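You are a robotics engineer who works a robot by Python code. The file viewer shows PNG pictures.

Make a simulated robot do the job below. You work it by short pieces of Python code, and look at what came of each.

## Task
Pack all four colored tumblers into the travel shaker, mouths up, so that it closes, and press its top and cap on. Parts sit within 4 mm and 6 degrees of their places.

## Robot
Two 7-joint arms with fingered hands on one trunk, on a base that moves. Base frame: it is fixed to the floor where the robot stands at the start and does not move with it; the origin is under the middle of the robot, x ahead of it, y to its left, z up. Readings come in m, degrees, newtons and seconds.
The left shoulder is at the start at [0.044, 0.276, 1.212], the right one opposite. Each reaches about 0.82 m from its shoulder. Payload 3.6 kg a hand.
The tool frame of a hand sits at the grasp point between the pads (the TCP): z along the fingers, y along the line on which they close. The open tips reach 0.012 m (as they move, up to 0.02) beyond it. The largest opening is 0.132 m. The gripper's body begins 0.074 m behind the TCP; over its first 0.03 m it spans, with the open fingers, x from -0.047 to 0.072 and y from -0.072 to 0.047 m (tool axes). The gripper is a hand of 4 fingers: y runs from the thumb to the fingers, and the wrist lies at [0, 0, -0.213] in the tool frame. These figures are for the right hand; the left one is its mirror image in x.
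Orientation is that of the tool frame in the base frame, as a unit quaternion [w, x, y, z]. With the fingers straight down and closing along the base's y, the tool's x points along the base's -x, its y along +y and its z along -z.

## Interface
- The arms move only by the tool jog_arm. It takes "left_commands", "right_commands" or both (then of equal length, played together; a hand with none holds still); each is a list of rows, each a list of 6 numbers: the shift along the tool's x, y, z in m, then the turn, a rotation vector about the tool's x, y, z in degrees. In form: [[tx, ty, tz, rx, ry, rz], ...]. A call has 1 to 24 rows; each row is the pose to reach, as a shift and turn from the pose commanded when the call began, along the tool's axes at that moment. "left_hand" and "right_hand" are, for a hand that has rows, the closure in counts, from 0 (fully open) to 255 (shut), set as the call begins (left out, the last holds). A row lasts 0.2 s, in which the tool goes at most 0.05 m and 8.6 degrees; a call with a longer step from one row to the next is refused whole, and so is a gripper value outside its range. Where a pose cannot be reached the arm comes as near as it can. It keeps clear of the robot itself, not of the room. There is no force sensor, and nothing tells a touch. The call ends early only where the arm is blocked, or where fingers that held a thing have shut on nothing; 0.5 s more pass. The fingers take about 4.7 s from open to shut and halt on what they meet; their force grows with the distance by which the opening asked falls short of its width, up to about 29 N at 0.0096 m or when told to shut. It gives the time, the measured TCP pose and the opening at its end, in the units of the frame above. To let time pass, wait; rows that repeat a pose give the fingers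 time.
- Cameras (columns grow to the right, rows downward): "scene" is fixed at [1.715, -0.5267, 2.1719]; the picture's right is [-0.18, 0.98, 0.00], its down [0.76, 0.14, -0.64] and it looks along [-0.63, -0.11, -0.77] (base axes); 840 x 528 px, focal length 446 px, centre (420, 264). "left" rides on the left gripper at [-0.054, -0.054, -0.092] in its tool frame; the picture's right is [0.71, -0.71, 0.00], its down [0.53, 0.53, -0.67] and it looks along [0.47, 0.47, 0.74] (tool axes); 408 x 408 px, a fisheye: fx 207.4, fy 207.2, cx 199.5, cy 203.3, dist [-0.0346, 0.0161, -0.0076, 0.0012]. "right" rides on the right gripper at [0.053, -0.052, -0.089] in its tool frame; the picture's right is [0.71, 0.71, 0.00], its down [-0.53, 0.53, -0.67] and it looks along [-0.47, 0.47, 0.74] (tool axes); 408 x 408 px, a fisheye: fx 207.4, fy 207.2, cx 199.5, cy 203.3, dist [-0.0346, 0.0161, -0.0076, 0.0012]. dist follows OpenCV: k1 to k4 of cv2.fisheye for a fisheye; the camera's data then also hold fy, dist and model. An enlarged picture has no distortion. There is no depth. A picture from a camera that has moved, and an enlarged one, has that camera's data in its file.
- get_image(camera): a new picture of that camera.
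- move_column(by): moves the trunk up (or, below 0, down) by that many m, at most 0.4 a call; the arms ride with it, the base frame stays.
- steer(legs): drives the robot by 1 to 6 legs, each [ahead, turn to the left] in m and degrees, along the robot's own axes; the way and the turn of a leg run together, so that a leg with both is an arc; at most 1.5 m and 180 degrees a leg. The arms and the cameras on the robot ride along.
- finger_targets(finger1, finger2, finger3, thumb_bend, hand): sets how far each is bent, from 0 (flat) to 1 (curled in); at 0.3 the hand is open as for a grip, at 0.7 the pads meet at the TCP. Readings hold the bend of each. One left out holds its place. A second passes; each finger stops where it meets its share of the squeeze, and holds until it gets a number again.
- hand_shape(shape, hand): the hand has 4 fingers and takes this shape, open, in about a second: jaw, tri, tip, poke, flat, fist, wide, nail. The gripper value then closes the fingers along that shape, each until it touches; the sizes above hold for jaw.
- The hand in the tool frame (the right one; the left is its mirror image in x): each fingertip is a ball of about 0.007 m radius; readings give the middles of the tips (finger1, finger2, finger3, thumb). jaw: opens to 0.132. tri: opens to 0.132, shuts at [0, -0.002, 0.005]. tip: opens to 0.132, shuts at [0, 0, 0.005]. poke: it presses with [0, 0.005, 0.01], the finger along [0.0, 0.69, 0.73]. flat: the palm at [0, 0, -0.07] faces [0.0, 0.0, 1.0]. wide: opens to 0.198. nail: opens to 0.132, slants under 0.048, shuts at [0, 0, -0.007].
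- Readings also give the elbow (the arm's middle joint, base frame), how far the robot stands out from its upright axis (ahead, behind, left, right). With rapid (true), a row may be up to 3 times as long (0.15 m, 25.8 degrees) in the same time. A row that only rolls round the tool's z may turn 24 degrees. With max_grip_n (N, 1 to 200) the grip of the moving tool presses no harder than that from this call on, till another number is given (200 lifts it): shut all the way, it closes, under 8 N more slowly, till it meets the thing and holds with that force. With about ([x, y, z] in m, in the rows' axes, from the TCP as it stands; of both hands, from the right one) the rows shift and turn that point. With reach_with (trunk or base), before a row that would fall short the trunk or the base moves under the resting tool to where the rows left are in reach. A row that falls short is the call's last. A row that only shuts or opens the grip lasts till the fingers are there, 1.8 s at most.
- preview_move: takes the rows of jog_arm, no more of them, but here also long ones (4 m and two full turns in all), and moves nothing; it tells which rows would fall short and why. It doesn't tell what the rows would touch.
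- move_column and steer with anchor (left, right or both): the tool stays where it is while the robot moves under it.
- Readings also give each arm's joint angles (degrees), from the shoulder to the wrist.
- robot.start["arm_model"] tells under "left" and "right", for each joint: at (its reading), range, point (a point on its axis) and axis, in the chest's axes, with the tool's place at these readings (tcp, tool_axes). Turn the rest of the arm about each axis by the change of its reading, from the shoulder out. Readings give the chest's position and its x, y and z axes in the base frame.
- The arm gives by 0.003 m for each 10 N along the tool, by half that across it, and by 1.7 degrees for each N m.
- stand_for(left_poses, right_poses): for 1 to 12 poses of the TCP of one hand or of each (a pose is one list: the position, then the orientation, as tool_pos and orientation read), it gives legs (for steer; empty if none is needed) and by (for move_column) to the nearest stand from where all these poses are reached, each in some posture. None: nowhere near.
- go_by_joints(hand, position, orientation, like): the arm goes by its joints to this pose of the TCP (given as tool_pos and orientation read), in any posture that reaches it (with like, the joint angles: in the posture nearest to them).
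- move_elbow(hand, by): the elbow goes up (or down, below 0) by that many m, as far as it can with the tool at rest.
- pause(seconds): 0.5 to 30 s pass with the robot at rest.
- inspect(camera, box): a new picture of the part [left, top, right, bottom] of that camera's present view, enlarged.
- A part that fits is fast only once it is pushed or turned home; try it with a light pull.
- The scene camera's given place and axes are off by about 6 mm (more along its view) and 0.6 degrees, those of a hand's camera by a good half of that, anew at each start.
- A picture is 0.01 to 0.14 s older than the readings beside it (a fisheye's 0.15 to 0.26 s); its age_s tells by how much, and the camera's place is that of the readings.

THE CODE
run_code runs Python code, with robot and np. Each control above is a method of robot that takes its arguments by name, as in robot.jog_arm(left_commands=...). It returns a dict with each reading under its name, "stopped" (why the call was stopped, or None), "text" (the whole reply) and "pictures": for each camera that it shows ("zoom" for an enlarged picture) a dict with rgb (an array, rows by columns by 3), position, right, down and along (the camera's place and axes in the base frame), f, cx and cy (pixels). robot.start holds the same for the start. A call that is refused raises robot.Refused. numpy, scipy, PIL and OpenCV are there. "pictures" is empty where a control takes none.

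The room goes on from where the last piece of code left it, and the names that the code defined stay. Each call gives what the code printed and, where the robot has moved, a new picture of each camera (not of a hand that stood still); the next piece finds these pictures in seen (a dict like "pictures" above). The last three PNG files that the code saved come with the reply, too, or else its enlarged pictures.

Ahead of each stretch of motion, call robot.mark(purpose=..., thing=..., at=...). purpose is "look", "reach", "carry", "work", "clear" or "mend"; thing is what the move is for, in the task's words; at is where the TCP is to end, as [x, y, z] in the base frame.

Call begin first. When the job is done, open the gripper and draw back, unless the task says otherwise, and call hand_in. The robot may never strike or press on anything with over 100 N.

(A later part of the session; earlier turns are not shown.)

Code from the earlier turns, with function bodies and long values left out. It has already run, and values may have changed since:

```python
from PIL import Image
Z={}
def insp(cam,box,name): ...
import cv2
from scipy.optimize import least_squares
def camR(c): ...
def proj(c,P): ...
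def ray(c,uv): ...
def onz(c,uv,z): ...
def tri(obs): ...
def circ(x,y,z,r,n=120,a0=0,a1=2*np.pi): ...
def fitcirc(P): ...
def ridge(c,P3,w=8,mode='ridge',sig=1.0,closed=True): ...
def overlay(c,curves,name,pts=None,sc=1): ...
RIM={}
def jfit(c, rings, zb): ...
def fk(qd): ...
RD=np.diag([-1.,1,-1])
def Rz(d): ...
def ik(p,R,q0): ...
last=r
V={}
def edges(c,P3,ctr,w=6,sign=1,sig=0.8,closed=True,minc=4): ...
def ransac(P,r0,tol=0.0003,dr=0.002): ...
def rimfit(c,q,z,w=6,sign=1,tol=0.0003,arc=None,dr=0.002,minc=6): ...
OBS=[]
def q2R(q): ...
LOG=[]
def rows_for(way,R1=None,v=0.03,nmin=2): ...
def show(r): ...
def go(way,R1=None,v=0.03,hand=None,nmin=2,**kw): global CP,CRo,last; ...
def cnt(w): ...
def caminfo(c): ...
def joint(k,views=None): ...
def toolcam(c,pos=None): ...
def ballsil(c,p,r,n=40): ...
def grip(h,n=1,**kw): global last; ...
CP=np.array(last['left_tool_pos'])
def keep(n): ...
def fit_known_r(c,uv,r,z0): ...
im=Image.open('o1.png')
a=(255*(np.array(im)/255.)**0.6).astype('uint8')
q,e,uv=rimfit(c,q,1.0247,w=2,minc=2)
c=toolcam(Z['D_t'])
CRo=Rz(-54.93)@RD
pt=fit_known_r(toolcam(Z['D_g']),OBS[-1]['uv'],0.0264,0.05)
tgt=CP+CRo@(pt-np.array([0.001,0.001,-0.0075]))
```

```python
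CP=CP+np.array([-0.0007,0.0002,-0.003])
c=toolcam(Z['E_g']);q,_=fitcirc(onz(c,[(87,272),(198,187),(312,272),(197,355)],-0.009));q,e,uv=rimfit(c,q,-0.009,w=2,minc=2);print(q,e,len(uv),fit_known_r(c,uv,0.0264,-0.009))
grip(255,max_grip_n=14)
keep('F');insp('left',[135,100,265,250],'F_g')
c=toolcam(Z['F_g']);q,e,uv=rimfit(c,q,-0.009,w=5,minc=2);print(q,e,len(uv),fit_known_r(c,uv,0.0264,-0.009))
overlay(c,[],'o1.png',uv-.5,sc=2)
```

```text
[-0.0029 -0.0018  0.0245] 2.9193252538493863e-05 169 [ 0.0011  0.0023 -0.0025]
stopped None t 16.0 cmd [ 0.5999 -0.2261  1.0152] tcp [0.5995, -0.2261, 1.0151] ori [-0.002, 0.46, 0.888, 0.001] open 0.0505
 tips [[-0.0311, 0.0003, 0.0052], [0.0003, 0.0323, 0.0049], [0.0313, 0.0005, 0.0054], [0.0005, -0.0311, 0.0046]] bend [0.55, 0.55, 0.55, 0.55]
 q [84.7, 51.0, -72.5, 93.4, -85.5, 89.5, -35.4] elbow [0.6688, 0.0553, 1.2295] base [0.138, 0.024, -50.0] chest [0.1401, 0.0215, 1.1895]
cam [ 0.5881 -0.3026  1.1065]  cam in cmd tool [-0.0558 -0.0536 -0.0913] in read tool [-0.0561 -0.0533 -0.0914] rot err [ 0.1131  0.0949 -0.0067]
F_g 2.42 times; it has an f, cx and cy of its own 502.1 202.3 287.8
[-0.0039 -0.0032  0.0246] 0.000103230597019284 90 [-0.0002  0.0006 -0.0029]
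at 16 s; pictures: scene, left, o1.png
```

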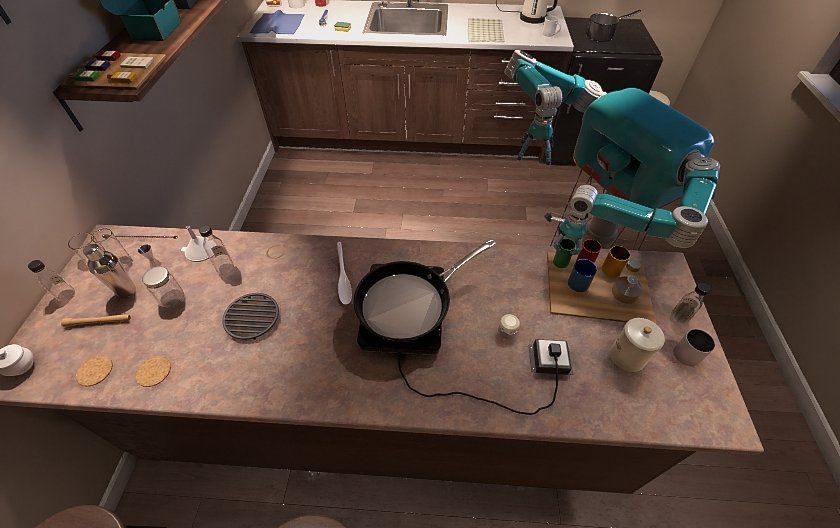

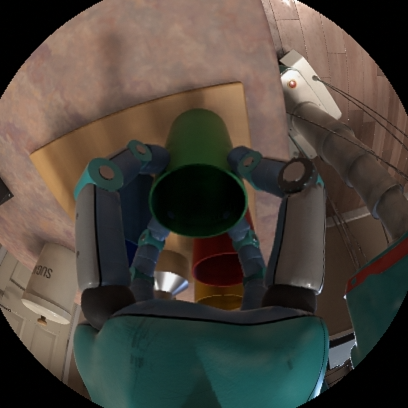

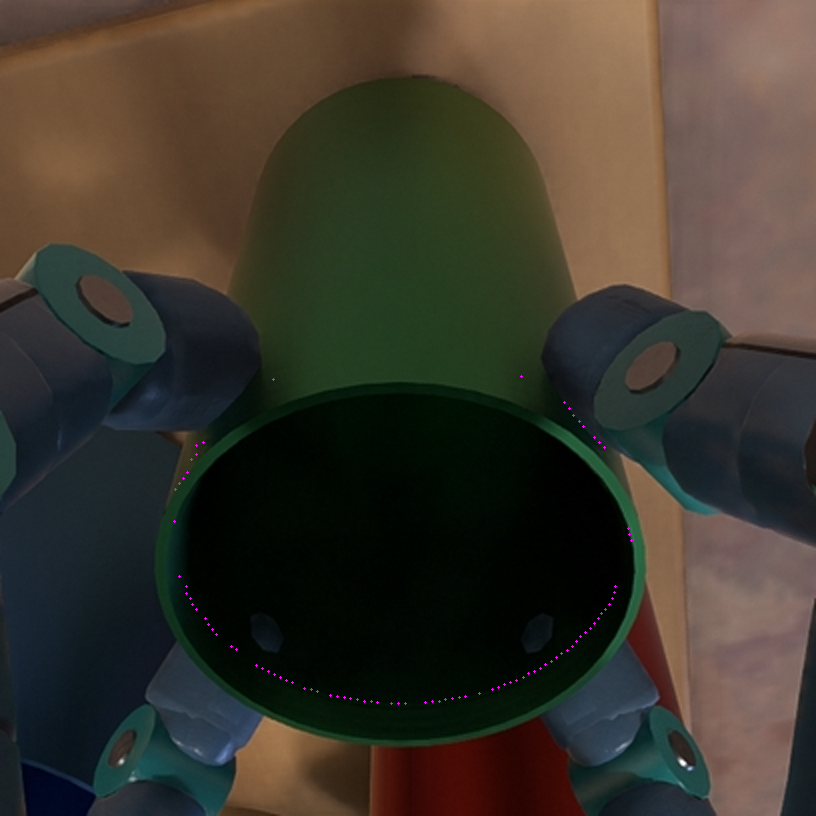

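```python
import time
c=toolcam(Z['F_g']);print(fit_known_r(c,np.array([(155,570),(405,383),(647,565),(403,747)])/2,0.0278,-0.009))
robot.mark(purpose='carry',thing='green tumbler',at=[0.59,-0.139,1.035])
go([[0.5999,-0.2261,1.095],[0.599,-0.22,1.122],[0.597,-0.205,1.134],[0.592,-0.16,1.134],[0.5895,-0.1398,1.122]],v=0.018)
```

```text
[ 0.0013  0.002  -0.0074]
stopped None t 19.4 cmd [ 0.5895 -0.1398  1.122 ] tcp [0.5908, -0.1392, 1.1245] ori [-0.001, 0.46, 0.888, 0.001] open 0.0505
 tips [[-0.0311, 0.0003, 0.0052], [0.0003, 0.0323, 0.0049], [0.0313, 0.0005, 0.0054], [0.0005, -0.0311, 0.0046]] bend [0.55, 0.55, 0.55, 0.55]
 q [90.4, 66.8, -63.8, 109.1, -73.2, 99.1, -31.1] elbow [0.678, 0.1307, 1.2846] base [0.138, 0.024, -50.0] chest [0.1401, 0.0217, 1.1895]
at 19 s; pictures: scene, left
```

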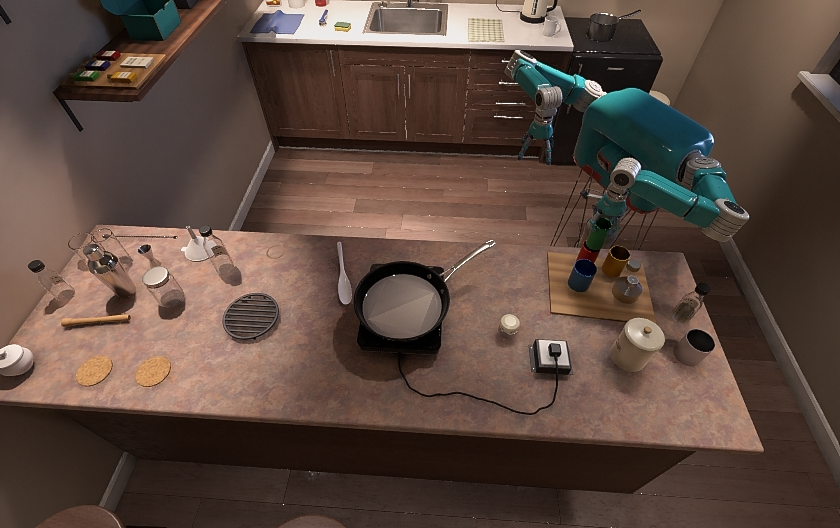

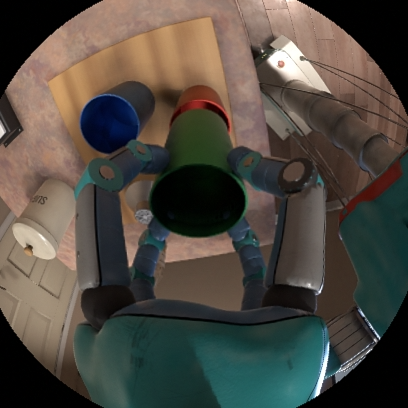

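```python
keep('G')
insp('left',[135,90,265,245],'G_g');insp('left',[155,90,240,170],'G_b');insp('scene',[555,190,635,270],'G_s')
```

```text
cam [ 0.5801 -0.2141  1.2149]  cam in cmd tool [-0.0554 -0.0504 -0.0929] in read tool [-0.0552 -0.0518 -0.0904] rot err [ 0.0491 -0.0795  0.0092]
G_g 2.30 times; it has an f, cx and cy of its own 476.7 202.4 306.5
G_b 4.18 times; it has an f, cx and cy of its own 867.6 213.9 546.5
G_s 6.60 times; it has an f, cx and cy of its own 2940.5 -735.0 488.4
at 19 s; pictures: 059_zoom.png, 060_zoom.png, 061_zoom.png
```

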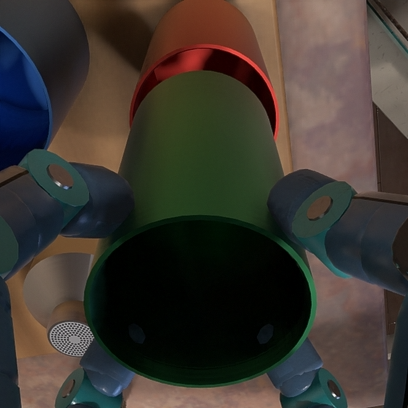

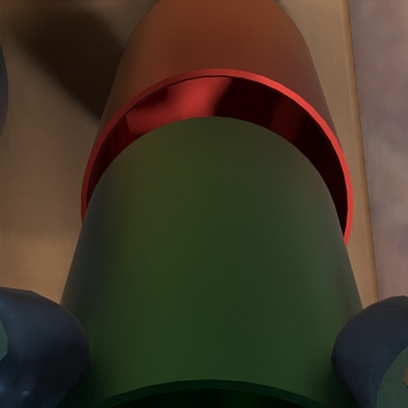

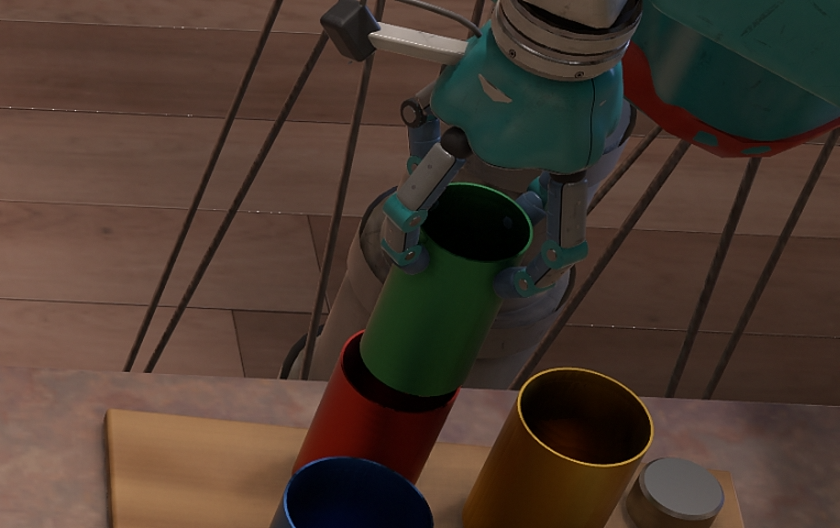

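```python
T={'green':dict(p=np.array([0.6023,-0.2236,1.0247]),ri=0.0264,h=0.1005),'red':dict(p=np.array([0.5902,-0.1393,1.0217]),ri=0.0294,h=0.0975),'yellow':dict(p=np.array([0.6032,-0.047,1.019]),ri=0.0324,h=0.0945),'blue':dict(p=np.array([0.6876,-0.1633,1.0158]),ri=0.0355,h=0.0915)}
def arcfit(c,picks,z,w=2.5,sign=0,minc=4,pad=0):
    P=onz(c,picks,z);q,_=fitcirc(P);a=np.unwrap(np.arctan2(P[:,1]-q[1],P[:,0]-q[0]))
    return rimfit(c,q,z,w=w,sign=sign,arc=np.degrees([a.min(),a.max()])+[-pad,pad],minc=minc,tol=0.00025)
def anchored(c,q,p):
    d=dict(c);d['position']=c['position']-np.r_[q[:2]-p[:2],0];return d
def footfit(items,p0):
    f=lambda p:np.concatenate([(np.linalg.norm(onz(c,uv,p[2])[:,:2]-p[:2],axis=1)-p[3])/np.sqrt(len(uv))*1000 for c,uv in items])
    r=least_squares(f,p0,x_scale=1e-3);return r.x,np.linalg.norm(r.fun)
p=T['red']['p']
q1,e,u1=arcfit(Z['G_b'],[(87,205),(105,140),(150,95),(215,76),(280,97),(330,150),(348,215)],p[2]);print('red hand',q1,e,len(u1))
q2,e,u2=arcfit(Z['G_s'],[(360,331),(344,355),(355,388),(385,407),(420,411),(448,402)],p[2],sign=1);print('red scene',q2,e,len(u2))
b1,e,w1=arcfit(Z['G_b'],[(103,178),(125,149),(165,125),(212,117),(260,127),(300,153),(322,182)],1.031);print('foot hand',b1,e,len(w1))
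b2,e,w2=arcfit(Z['G_s'],[(361,345),(368,370),(390,389),(420,397),(445,393),(457,385)],1.031);print('foot scene',b2,e,len(w2))
x,e=footfit([(anchored(Z['G_b'],q1,p),w1),(anchored(Z['G_s'],q2,p),w2)],[p[0],p[1],1.031,0.0275]);print('foot - rim',x[:3]-p,x[3],e)
print('rim held',fit_known_r(anchored(Z['G_g'],q1,p),[(84,300),(203,215),(318,300),(201,388)],0.0278,1.13)-p)
print('rim held scene',fitcirc(onz(anchored(Z['G_s'],q2,p),[(455,183),(500,192),(531,230),(515,257),(480,262),(445,250),(424,225)],x[2]+0.1005))[0][:2]-p[:2])
print('red scene full',fitcirc(onz(Z['t1'],RIM['red'][1]+.5,p[2])))
overlay(Z['G_b'],[],'o1.png',np.vstack([u1,w1])-.5,sc=2)
overlay(Z['G_s'],[],'o2.png',np.vstack([u2,w2])-.5,sc=3);Image.open('o2.png').crop((900,500,1700,1350)).save('o2.png')
```

```text
red hand [ 0.5924 -0.1398  0.0291] 3.766860659006402e-05 117
red scene [ 0.5973 -0.1275  0.0296] 0.0001180029202898017 69
foot hand [ 0.5943 -0.136   0.0281] 2.003920055355414e-05 120
foot scene [ 0.5946 -0.1222  0.028 ] 5.9260705388790996e-05 99
foot - rim [0.0017 0.0035 0.0151] 0.028878021371564058 0.5504616393021727
rim held [0.0015 0.0029 0.1092]
rim held scene [0.0049 0.0025]
red scene full (array([ 0.5962, -0.1266,  0.0304]), np.float64(7.202321488139138e-05))
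at 19 s; pictures: o1.png, o2.png
```

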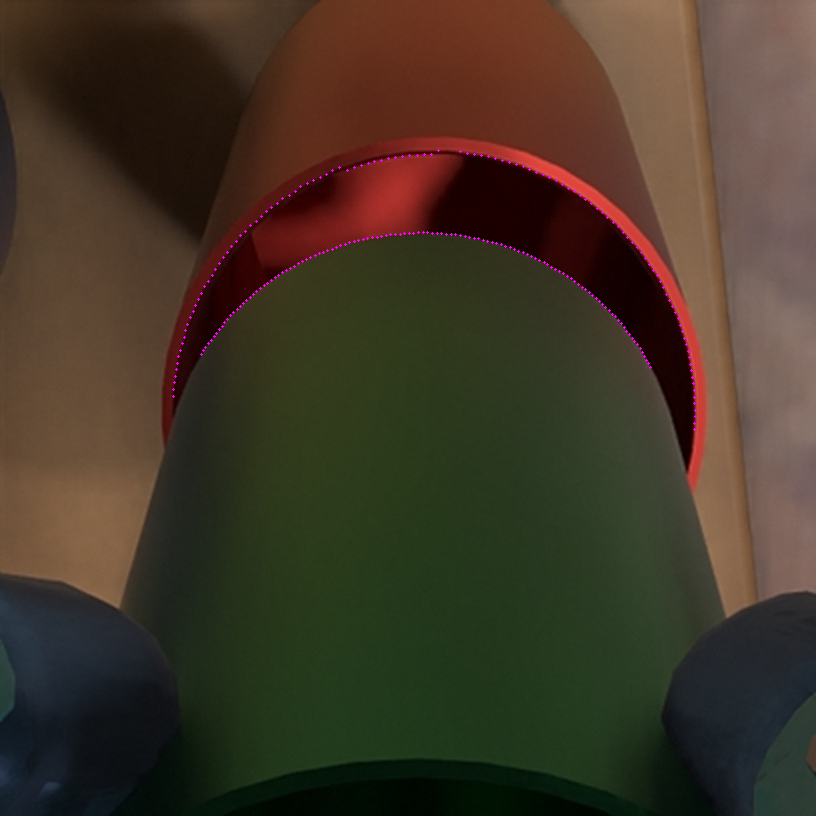

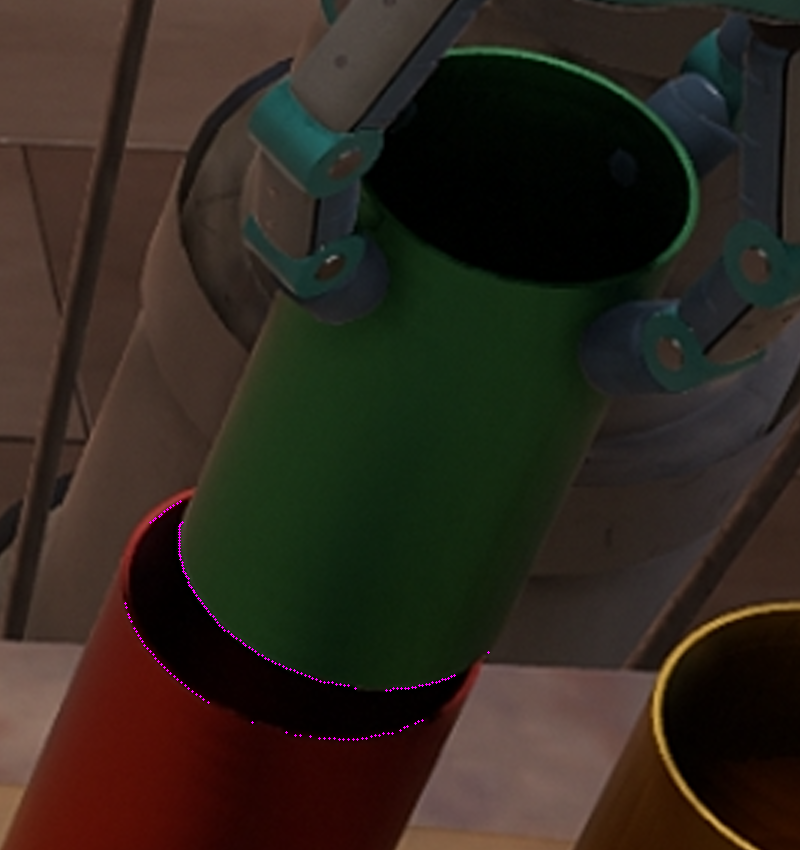

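```python
go([CP+[-0.0017,-0.0025,-0.007]],v=0.01)
```

```text
stopped None t 20.3 cmd [ 0.5878 -0.1423  1.115 ] tcp [0.5895, -0.1419, 1.1168] ori [-0.002, 0.46, 0.888, 0.001] open 0.0505
 tips [[-0.0311, 0.0003, 0.0052], [0.0003, 0.0323, 0.0049], [0.0313, 0.0005, 0.0054], [0.0005, -0.0311, 0.0046]] bend [0.55, 0.55, 0.55, 0.55]
 q [89.8, 66.1, -64.2, 109.2, -73.9, 98.5, -30.6] elbow [0.6757, 0.1263, 1.2828] base [0.138, 0.024, -50.0] chest [0.14, 0.0216, 1.1895]
at 20 s; pictures: scene, left
```

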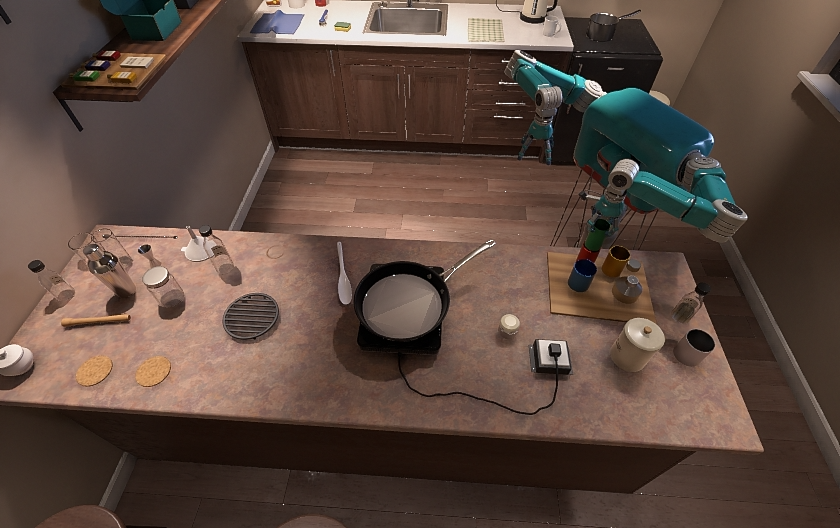

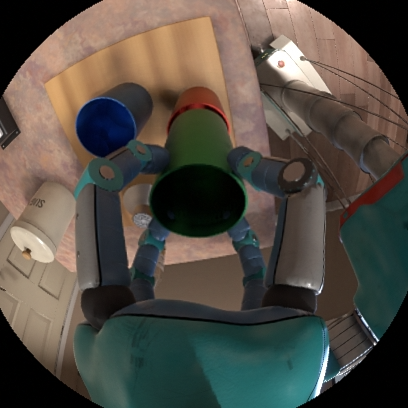

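```python
keep('H')
insp('left',[160,90,240,160],'H_b');insp('scene',[570,215,620,265],'H_s')
SC={k:fitcirc(onz(Z[RIM[k][0]],RIM[k][1]+.5,T[k]['p'][2]))[0] for k in ['red','yellow','blue']}
p=T['red']['p']
q1,e,u1=rimfit(Z['H_b'],[p[0]+.001,p[1],0.0292],p[2],w=10,sign=1,arc=(175,350));print(q1,e,len(u1))
c=Z['H_b'];ct=toolcam(Z['G_b']);print(fitcirc(onz(dict(Z['G_b'],position=c['position'],right=c['right'],down=c['down'],along=c['along']),w1,p[2]+0.005)))
overlay(Z['H_b'],[],'o1.png',u1-.5,sc=2);overlay(Z['H_s'],[],'o2.png')
```

```text
cam [ 0.5783 -0.2186  1.2074]  cam in cmd tool [-0.057  -0.0516 -0.0924] in read tool [-0.0563 -0.0532 -0.0906] rot err [0.2321 0.0043 0.0473]
H_b 4.46 times; it has an f, cx and cy of its own 924.8 201.1 591.5
H_s 10.56 times; it has an f, cx and cy of its own 4704.7 -1428.0 517.4
[ 0.5921 -0.1429  0.0291] 2.516111263185447e-05 120
(array([ 0.592 , -0.1413,  0.0276]), np.float64(2.0062965225746063e-05))
at 20 s; pictures: o1.png, o2.png
```

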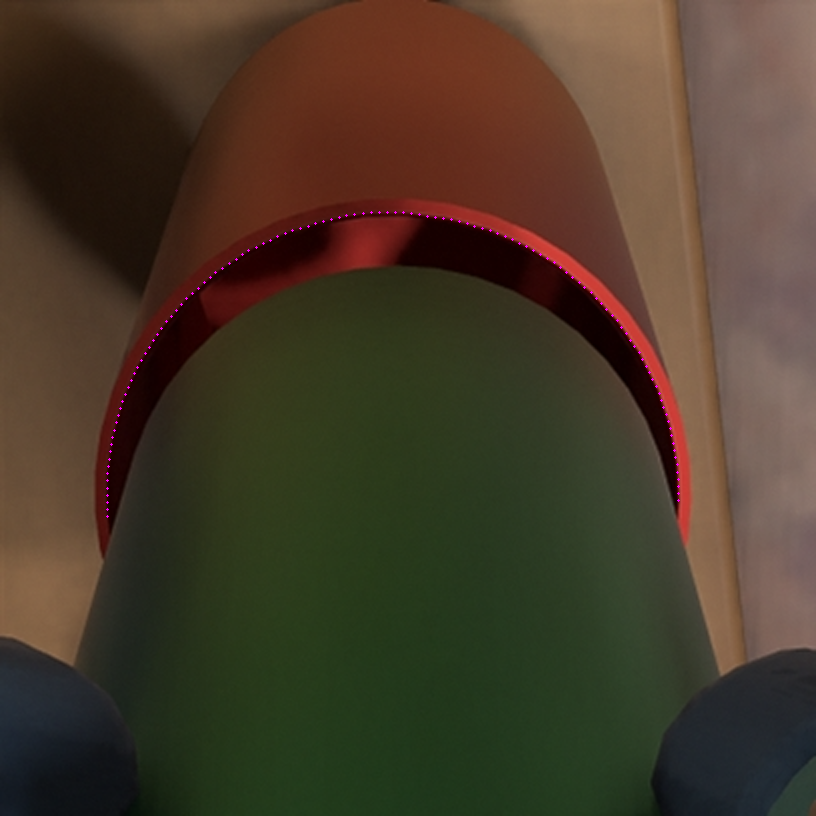

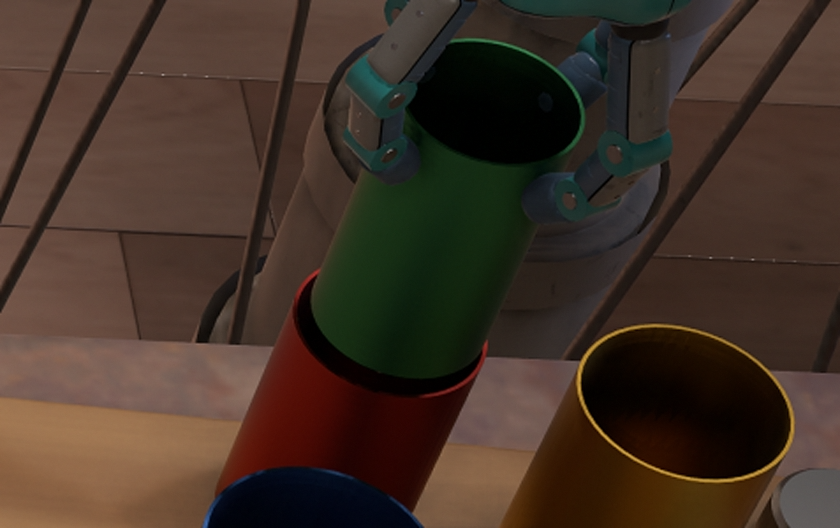

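```python
b2,e,w2=arcfit(Z['H_s'],[(311,300),(322,336),(355,364),(405,379),(445,375),(470,361)],1.027);print('foot scene',b2,e,len(w2))
b1,e,w1=arcfit(Z['H_b'],np.array([(160,385),(220,325),(300,281),(395,266),(490,282),(580,335),(632,395)])/2,1.027);print(b1)
def two(ch,uh,cs,us,p):
    def g(z): return fitcirc(onz(ch,uh,z))[0],fitcirc(onz(cs,us,z))[0]
    zs=p[2]+np.arange(-0.004,0.025,0.0005);D=[np.linalg.norm(np.subtract(*g(z))[:2]) for z in zs];z=zs[np.argmin(D)];a,b=g(z)
    print('gap',round(z-p[2],4),'hand',a[:2]-p[:2],round(a[2],4),'scene',b[:2]-p[:2],round(b[2],4));return np.r_[(a[:2]+b[:2])/2-p[:2],z-p[2]]
two(anchored(Z['H_b'],q1,p),w1,anchored(Z['H_s'],SC['red'],p),w2,p)
```

```text
foot scene [ 0.5952 -0.1253  0.028 ] 6.138357843529091e-05 117
[ 0.5919 -0.1414  0.0275]
gap 0.006 hand [-0.0002  0.0012] 0.0274 scene [-0.0003  0.0011] 0.0279
at 20 s; pictures: none, as the robot has not moved
```

```python
a=CP+[0.0002,-0.0011,-0.003]
go([a,a+[0,0,-0.080]],v=0.011)
time.sleep(0.4);keep('I');insp('left',[130,95,270,255],'I_g')
```

```text
stopped None t 22.5 cmd [ 0.588  -0.1434  1.032 ] tcp [0.5897, -0.1435, 1.0335] ori [-0.002, 0.46, 0.888, 0.001] open 0.0505
 tips [[-0.0311, 0.0003, 0.0052], [0.0003, 0.0323, 0.0049], [0.0313, 0.0005, 0.0054], [0.0005, -0.0311, 0.0046]] bend [0.55, 0.55, 0.55, 0.55]
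 q [82.0, 65.1, -69.2, 113.1, -82.6, 89.8, -29.6] elbow [0.683, 0.1313, 1.2478] base [0.138, 0.024, -50.0] chest [0.1401, 0.0216, 1.1898]
cam [ 0.5768 -0.2176  1.1239]  cam in cmd tool [-0.0543 -0.0518 -0.0919] in read tool [-0.0532 -0.0531 -0.0904] rot err [ 0.1747  0.0786 -0.0737]
I_g 2.24 times; it has an f, cx and cy of its own 463.7 202.5 283.8
at 23 s; pictures: scene, left, 069_zoom.png
```

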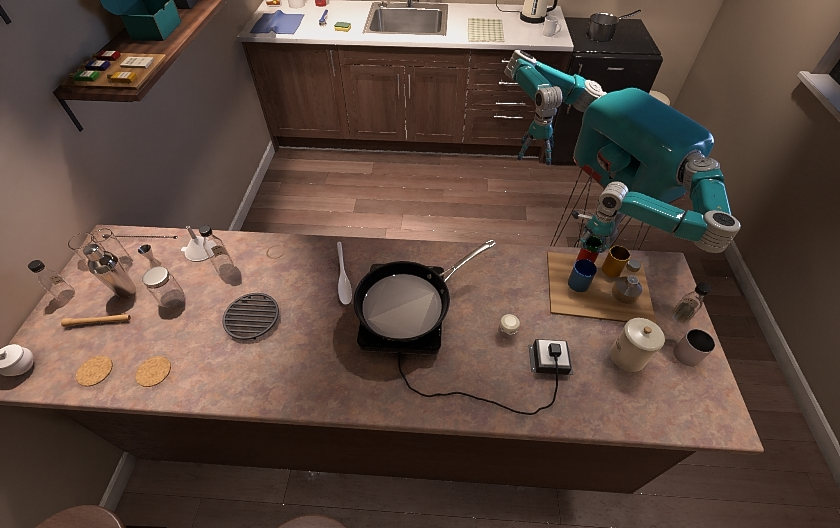

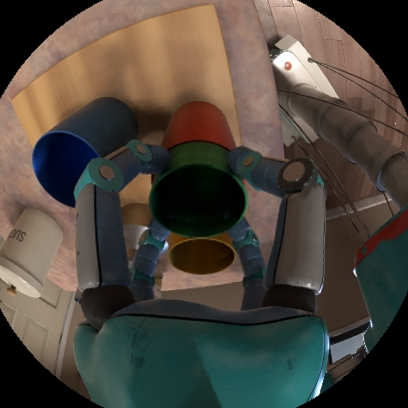

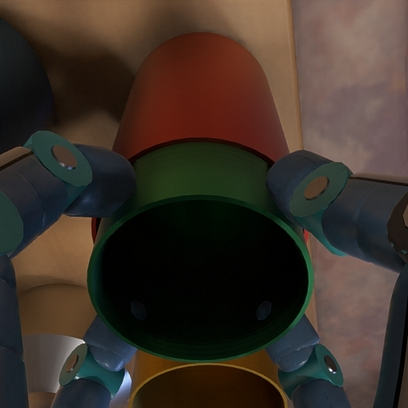

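```python
robot.mark(purpose='clear',thing='green tumbler',at=CP.tolist())
grip(cnt(0.078))
tgt=CP+[0,0,-0.0185]
robot.mark(purpose='reach',thing='red tumbler',at=tgt.tolist())
if last['left_opening']>0.072:
    go([tgt],v=0.01)
```

```text
stopped None t 23.9 cmd [ 0.588  -0.1434  1.032 ] tcp [0.5892, -0.1437, 1.0336] ori [-0.001, 0.46, 0.888, 0.001] open 0.0771
 tips [[-0.045, -0.0009, 0.0059], [-0.0001, 0.0453, 0.0046], [0.0452, 0.0001, 0.0055], [-0.0005, -0.0462, 0.0053]] bend [0.47, 0.47, 0.47, 0.46]
 q [81.9, 65.1, -69.2, 113.2, -82.7, 89.8, -29.5] elbow [0.683, 0.1313, 1.2478] base [0.138, 0.024, -50.0] chest [0.14, 0.0216, 1.1898]
stopped None t 25.0 cmd [ 0.588  -0.1434  1.0135] tcp [0.5879, -0.1442, 1.0142] ori [-0.002, 0.46, 0.888, 0.001] open 0.0772
 tips [[-0.045, -0.0009, 0.0059], [0.0003, 0.0461, 0.0049], [0.0452, 0.0001, 0.0055], [-0.0005, -0.0462, 0.0053]] bend [0.47, 0.47, 0.47, 0.46]
 q [80.1, 64.4, -70.1, 113.5, -84.8, 88.2, -29.1] elbow [0.6886, 0.1297, 1.2345] base [0.138, 0.024, -50.0] chest [0.14, 0.0217, 1.1898]
at 25 s; pictures: scene, left
```

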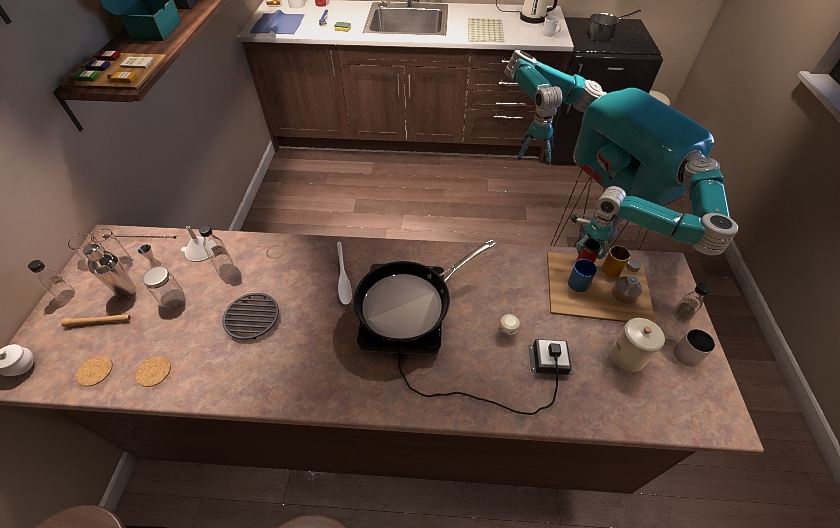

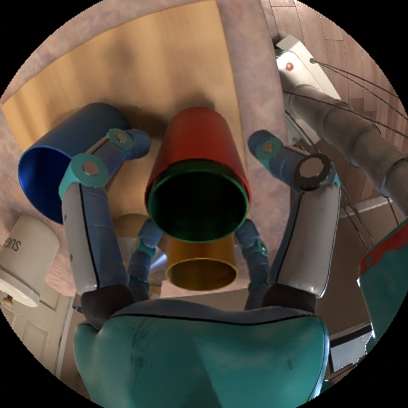

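```python
keep('J');insp('left',[130,95,270,255],'J_g');insp('scene',[570,228,640,298],'J_s')
def bright(c,name,sc=2,g=0.65):
    a=cv2.resize(np.ascontiguousarray(c['rgb']),None,fx=sc,fy=sc,interpolation=cv2.INTER_CUBIC);Image.fromarray((255*(a/255.)**g).astype('uint8')).save(name)
bright(Z['J_g'],'o1.png');bright(Z['J_s'],'o2.png',1,0.8)
```

```text
cam [ 0.5753 -0.218   1.1062]  cam in cmd tool [-0.0538 -0.0533 -0.0927] in read tool [-0.0532 -0.0527 -0.092 ] rot err [0.046  0.0465 0.0408]
J_g 2.24 times; it has an f, cx and cy of its own 463.7 202.5 283.8
J_s 7.54 times; it has an f, cx and cy of its own 3360.5 -975.4 271.5
at 25 s; pictures: o1.png, o2.png
```

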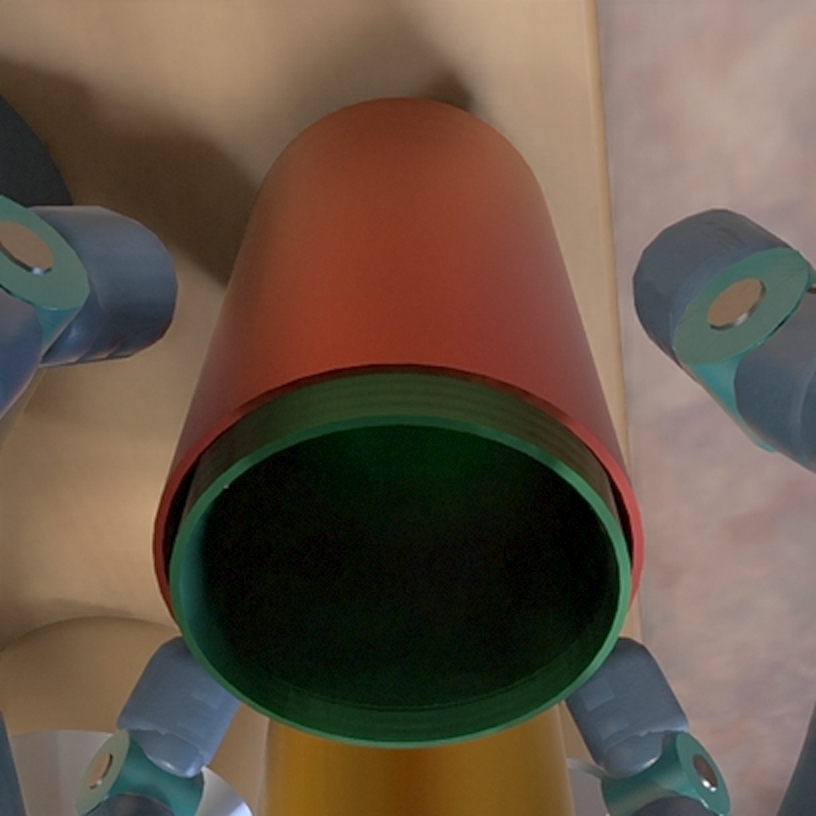

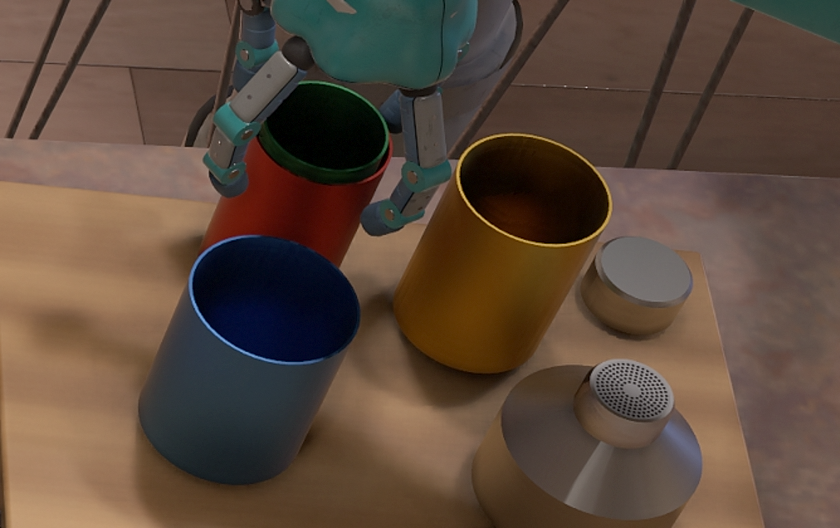

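```python
c=toolcam(Z['J_g'])
g=fit_known_r(c,np.array([(168,585),(402,413),(633,575),(400,748),(240,459),(560,456)])/2,0.0278,-0.01)
r_=fit_known_r(c,np.array([(153,548),(188,450),(280,386),(400,364),(520,386),(608,450),(644,545),(160,595),(637,590)])/2,0.0308,-0.01)
print(g,r_)
if -0.011<r_[2]<-0.004:
    grip(255,max_grip_n=16)
    time.sleep(0.3);keep('K');insp('left',[130,95,270,255],'K_g');bright(Z['K_g'],'o1.png')
```

```text
[ 0.0015  0.0024 -0.0111] [ 0.002   0.0033 -0.0049]
stopped None t 26.7 cmd [ 0.588  -0.1434  1.0135] tcp [0.5879, -0.1442, 1.014] ori [-0.002, 0.46, 0.888, 0.001] open 0.0545
 tips [[-0.0344, 0.0005, 0.005], [0.0001, 0.0356, 0.0053], [0.0347, -0.0006, 0.0047], [-0.0002, -0.0323, 0.0046]] bend [0.54, 0.52, 0.53, 0.54]
 q [80.1, 64.4, -70.1, 113.6, -84.8, 88.2, -29.1] elbow [0.6886, 0.1297, 1.2345] base [0.138, 0.024, -50.0] chest [0.14, 0.0216, 1.1898]
cam [ 0.5753 -0.2181  1.1059]  cam in cmd tool [-0.0538 -0.0533 -0.0924] in read tool [-0.0532 -0.0528 -0.0919] rot err [0.0941 0.0102 0.0668]
K_g 2.24 times; it has an f, cx and cy of its own 463.7 202.5 283.8
at 27 s; pictures: scene, left, o1.png
```

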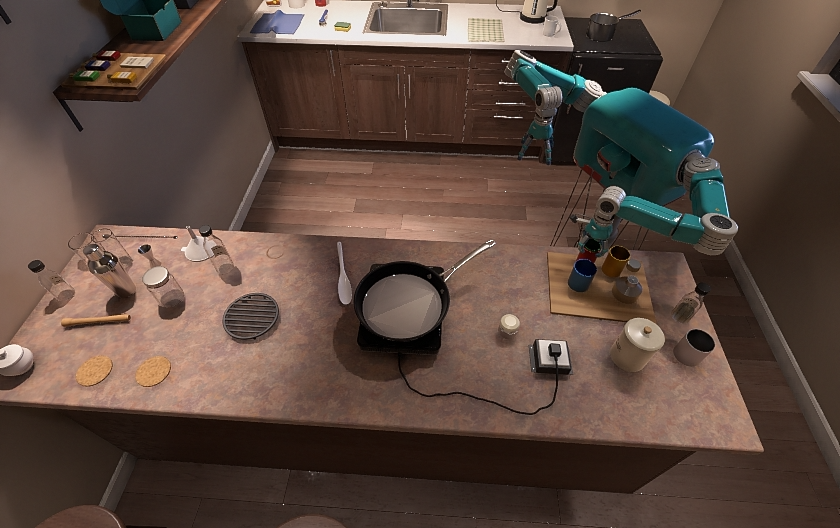

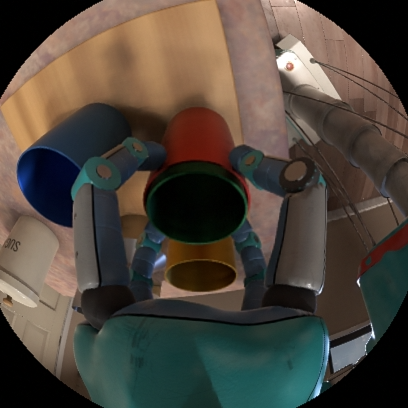

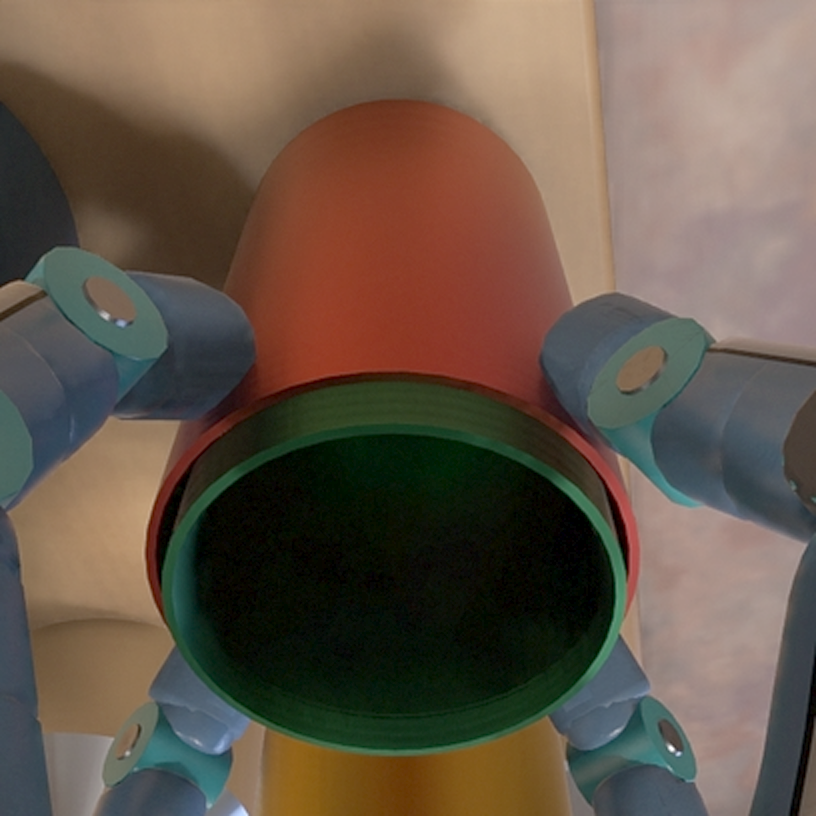

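```python
print(SC['yellow']-SC['red'],T['yellow']['p']-T['red']['p'])
robot.mark(purpose='carry',thing='red tumbler',at=[0.601,-0.052,1.03])
go([[0.588,-0.1434,1.09],[0.589,-0.137,1.116],[0.591,-0.122,1.128],[0.598,-0.072,1.128],[0.601,-0.0519,1.1145]],v=0.018)
```

```text
[0.0138 0.0931 0.003 ] [ 0.013   0.0923 -0.0027]
stopped None t 30.2 cmd [ 0.601  -0.0519  1.1145] tcp [0.6027, -0.052, 1.1155] ori [-0.001, 0.461, 0.887, 0.0] open 0.0545
 tips [[-0.0344, 0.0005, 0.005], [0.0001, 0.0356, 0.0053], [0.0347, -0.0006, 0.0047], [-0.0002, -0.0323, 0.0046]] bend [0.54, 0.52, 0.53, 0.54]
 q [85.7, 83.9, -61.6, 123.0, -69.3, 96.1, -34.7] elbow [0.6733, 0.2246, 1.2907] base [0.138, 0.024, -50.0] chest [0.14, 0.0216, 1.1893]
at 30 s; pictures: scene, left
```

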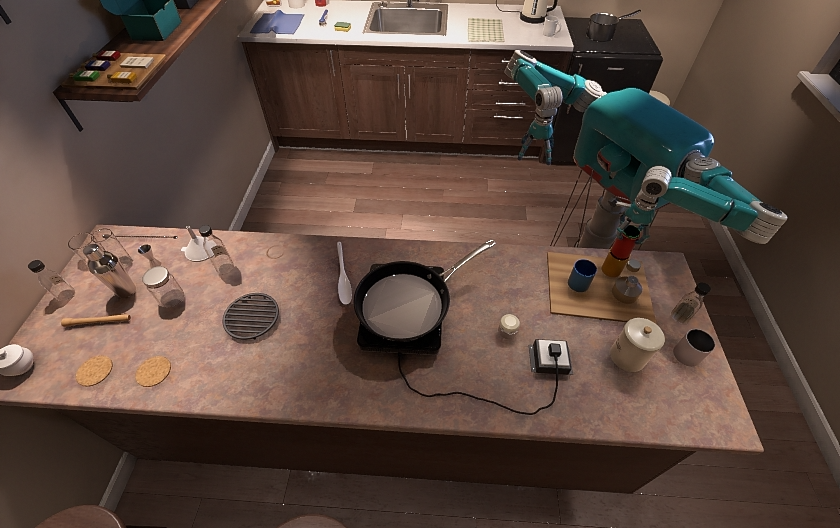

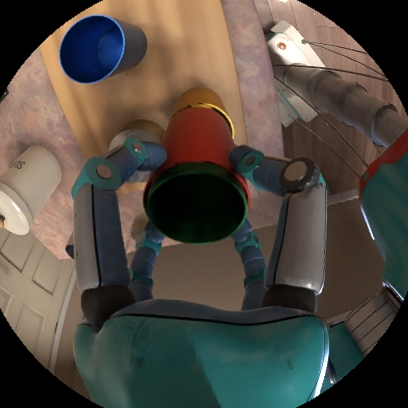

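```python
keep('L')
insp('left',[152,85,248,165],'L_b');insp('scene',[595,220,650,275],'L_s');insp('left',[130,85,270,255],'L_g')
bright(Z['L_b'],'o1.png',2,0.8);bright(Z['L_s'],'o2.png',1,0.8);bright(Z['L_g'],'o3.png',2,0.7)
```

```text
cam [ 0.5902 -0.1272  1.2066]  cam in cmd tool [-0.0554 -0.0521 -0.0921] in read tool [-0.0544 -0.0534 -0.0911] rot err [0.2186 0.0798 0.0425]
L_b 3.64 times; it has an f, cx and cy of its own 755.5 201.3 526.4
L_s 9.60 times; it has an f, cx and cy of its own 4277.0 -1524.0 422.4
L_g 2.06 times; it has an f, cx and cy of its own 428.2 202.4 293.3
at 30 s; pictures: o1.png, o2.png, o3.png
```

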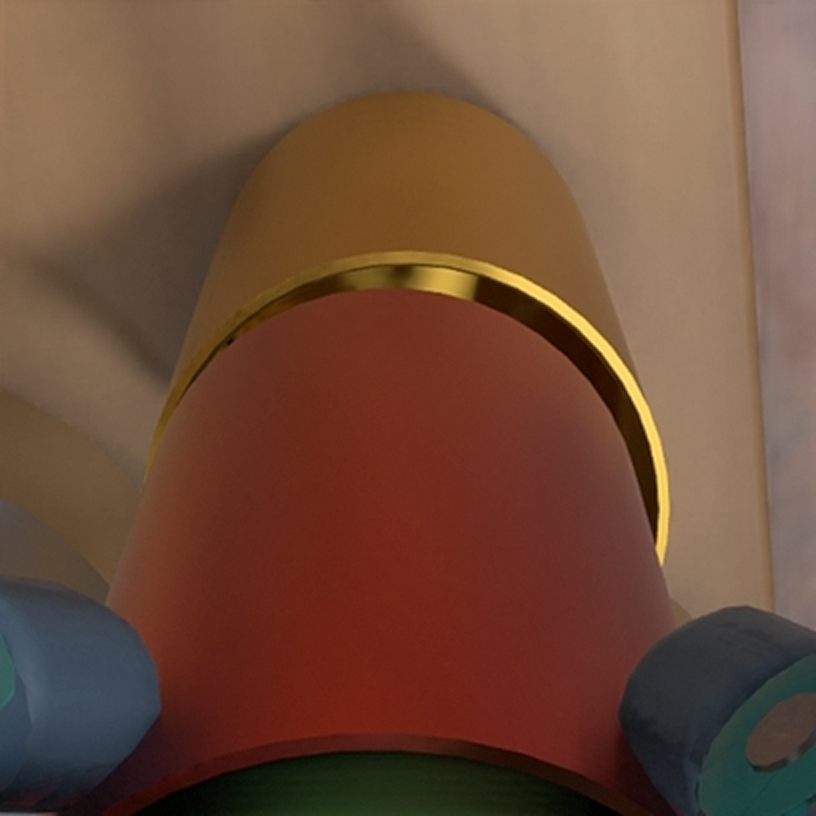

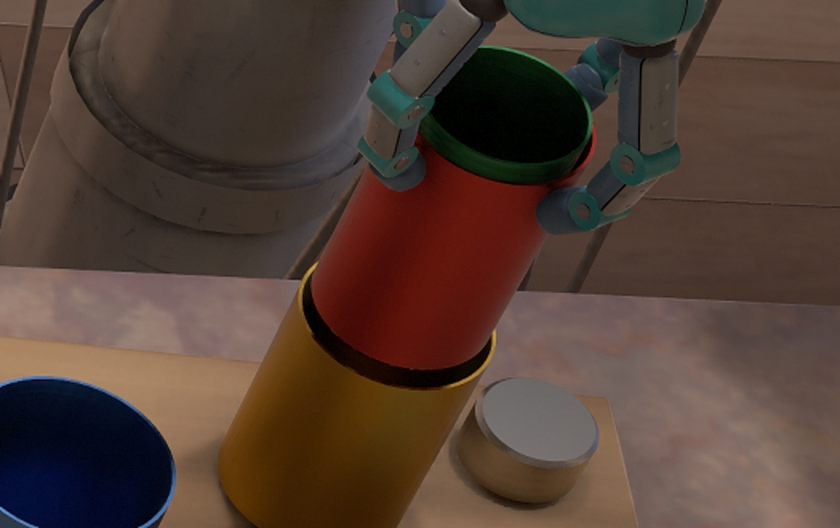

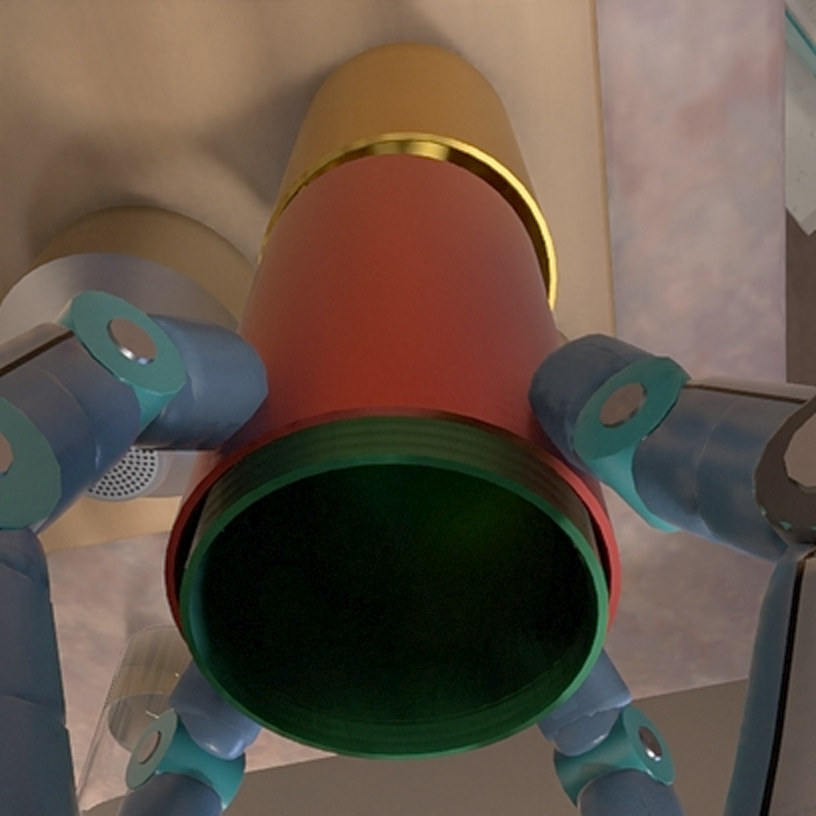

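```python
p=T['yellow']['p']
q1,e,u1=arcfit(Z['L_b'],np.array([(190,380),(250,319),(330,275),(415,264),(500,282),(580,335),(635,410),(660,500)])/2,p[2],w=2);print('rim hand',q1,e,len(u1))
qo,e,uo=arcfit(Z['L_b'],np.array([(150,445),(185,370),(250,302),(330,262),(415,251),(500,268),(580,315),(640,393),(670,500)])/2,p[2],w=2);print('rim outer',qo,e,len(uo))
b1,e,w1=arcfit(Z['L_b'],np.array([(200,378),(250,330),(320,298),(395,289),(480,305),(550,345),(605,405)])/2,p[2]+.007);print(b1,e,len(w1))
b2,e,w2=arcfit(Z['L_s'],[(312,290),(323,323),(360,355),(425,371),(462,364),(485,345)],p[2]+.007);print(b2,e,len(w2))
d=two(anchored(Z['L_b'],q1,p),w1,anchored(Z['L_s'],SC['yellow'],p),w2,p)
print('held rim',fit_known_r(anchored(Z['L_g'],q1,p),np.array([(165,575),(200,483),(290,426),(400,408),(505,430),(590,490),(621,572),(172,615),(614,618)])/2,0.0308,1.12)-p)
print('held rim scene',fitcirc(onz(anchored(Z['L_s'],SC['yellow'],p),[(418,128),(440,155),(480,178),(525,186),(565,179),(590,160),(595,140)],p[2]+d[2]+0.0965))[0]-np.r_[p[:2],0])
print('rim in tool',fit_known_r(toolcam(Z['L_b']),u1,0.0324,0.1))
insp('left',[50,8,155,90],'L_blue')
c=Z['L_blue'];q,e,uv=rimfit(c,[0.6886,-0.1643,0.0355],T['blue']['p'][2],w=8);print('blue',q,e,len(uv),'rel yellow',q[:2]-q1[:2]);overlay(c,[],'o1.png',uv-.5,sc=2)
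```

```text
rim hand [ 0.6032 -0.0474  0.0323] 3.7149450512991705e-05 120
rim outer [ 0.603  -0.0475  0.0334] 2.9941382523671067e-05 114
[ 0.6047 -0.0483  0.031 ] 3.092645591495566e-05 116
[ 0.6095 -0.0342  0.0309] 5.6255671425749915e-05 114
gap 0.009 hand [ 0.0014 -0.0018] 0.0307 scene [ 0.0013 -0.0016] 0.0309
held rim [ 0.0021 -0.0005  0.1021]
held rim scene [ 0.0042 -0.0014  0.0297]
rim in tool [0.0033 0.0029 0.0969]
L_blue 1.04 times; it has an f, cx and cy of its own 215.0 460.8 460.8
blue [ 0.6866 -0.1634  0.0351] 6.101907074974183e-05 180 rel yellow [ 0.0835 -0.116 ]
at 30 s; pictures: o1.png
```

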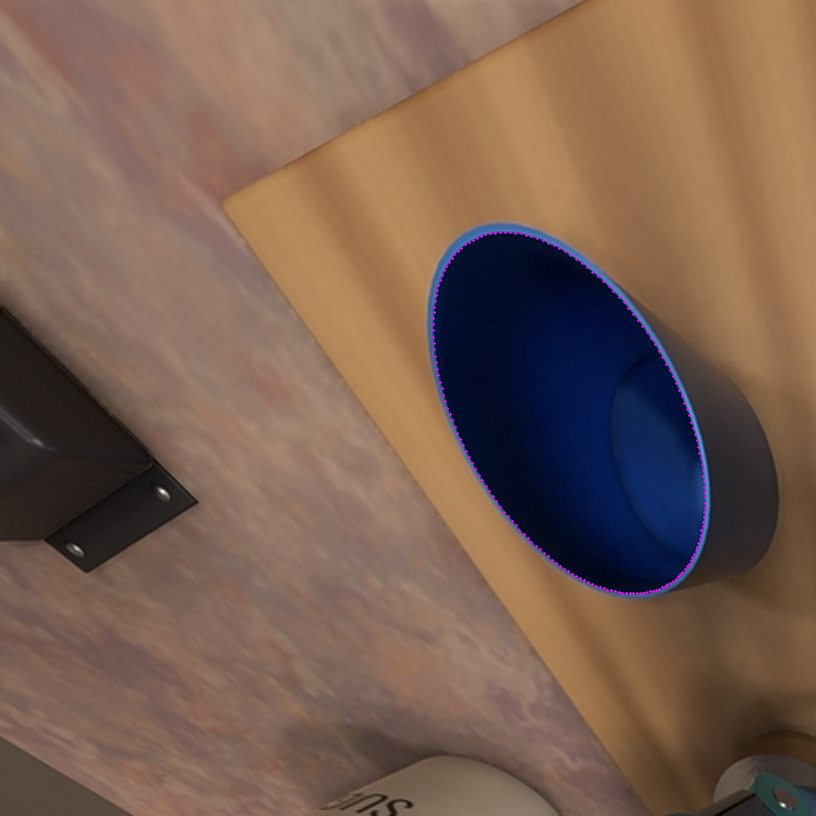

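```python
a=CP+[-0.00135,0.0017,-0.003];b=CP+[-0.0017,0.0011,-0.0835]
def rows_abs(pts,**kw):
    global CP,last
    rows=[[float(x) for x in np.r_[CRo.T@(np.array(p)-CP),0,0,0]] for p in pts]
    r=robot.jog_arm(left_commands=rows,**kw);CP=np.array(pts[-1],float);last=r;LOG.append((CP.copy(),CRo.copy(),r));show(r);return r
def insert(a,b):
    return rows_abs([a+(b-a)*s for s in [0,.03,.08,.15,.26,.40,.55,.70,.83,.92,.975,1]])
insert(a,b)
time.sleep(0.4);keep('M');insp('left',[125,90,275,260],'M_g');bright(Z['M_g'],'o1.png',2,0.7)
```

```text
stopped None t 33.1 cmd [ 0.5993 -0.0508  1.031 ] tcp [0.6007, -0.0501, 1.0344] ori [-0.001, 0.461, 0.887, 0.0] open 0.0545
 tips [[-0.0344, 0.0005, 0.005], [0.0001, 0.0356, 0.0053], [0.0333, 0.0008, 0.0054], [-0.0002, -0.0323, 0.0046]] bend [0.54, 0.52, 0.53, 0.54]
 q [75.7, 82.9, -65.5, 128.0, -80.2, 87.0, -32.9] elbow [0.6801, 0.2259, 1.26] base [0.138, 0.024, -50.0] chest [0.1401, 0.0217, 1.1893]
cam [ 0.5883 -0.1255  1.1233]  cam in cmd tool [-0.0548 -0.0519 -0.0923] in read tool [-0.0546 -0.0535 -0.0889] rot err [0.1136 0.1258 0.002 ]
M_g 2.07 times; it has an f, cx and cy of its own 429.7 202.4 280.4
at 33 s; pictures: scene, left, o1.png
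```

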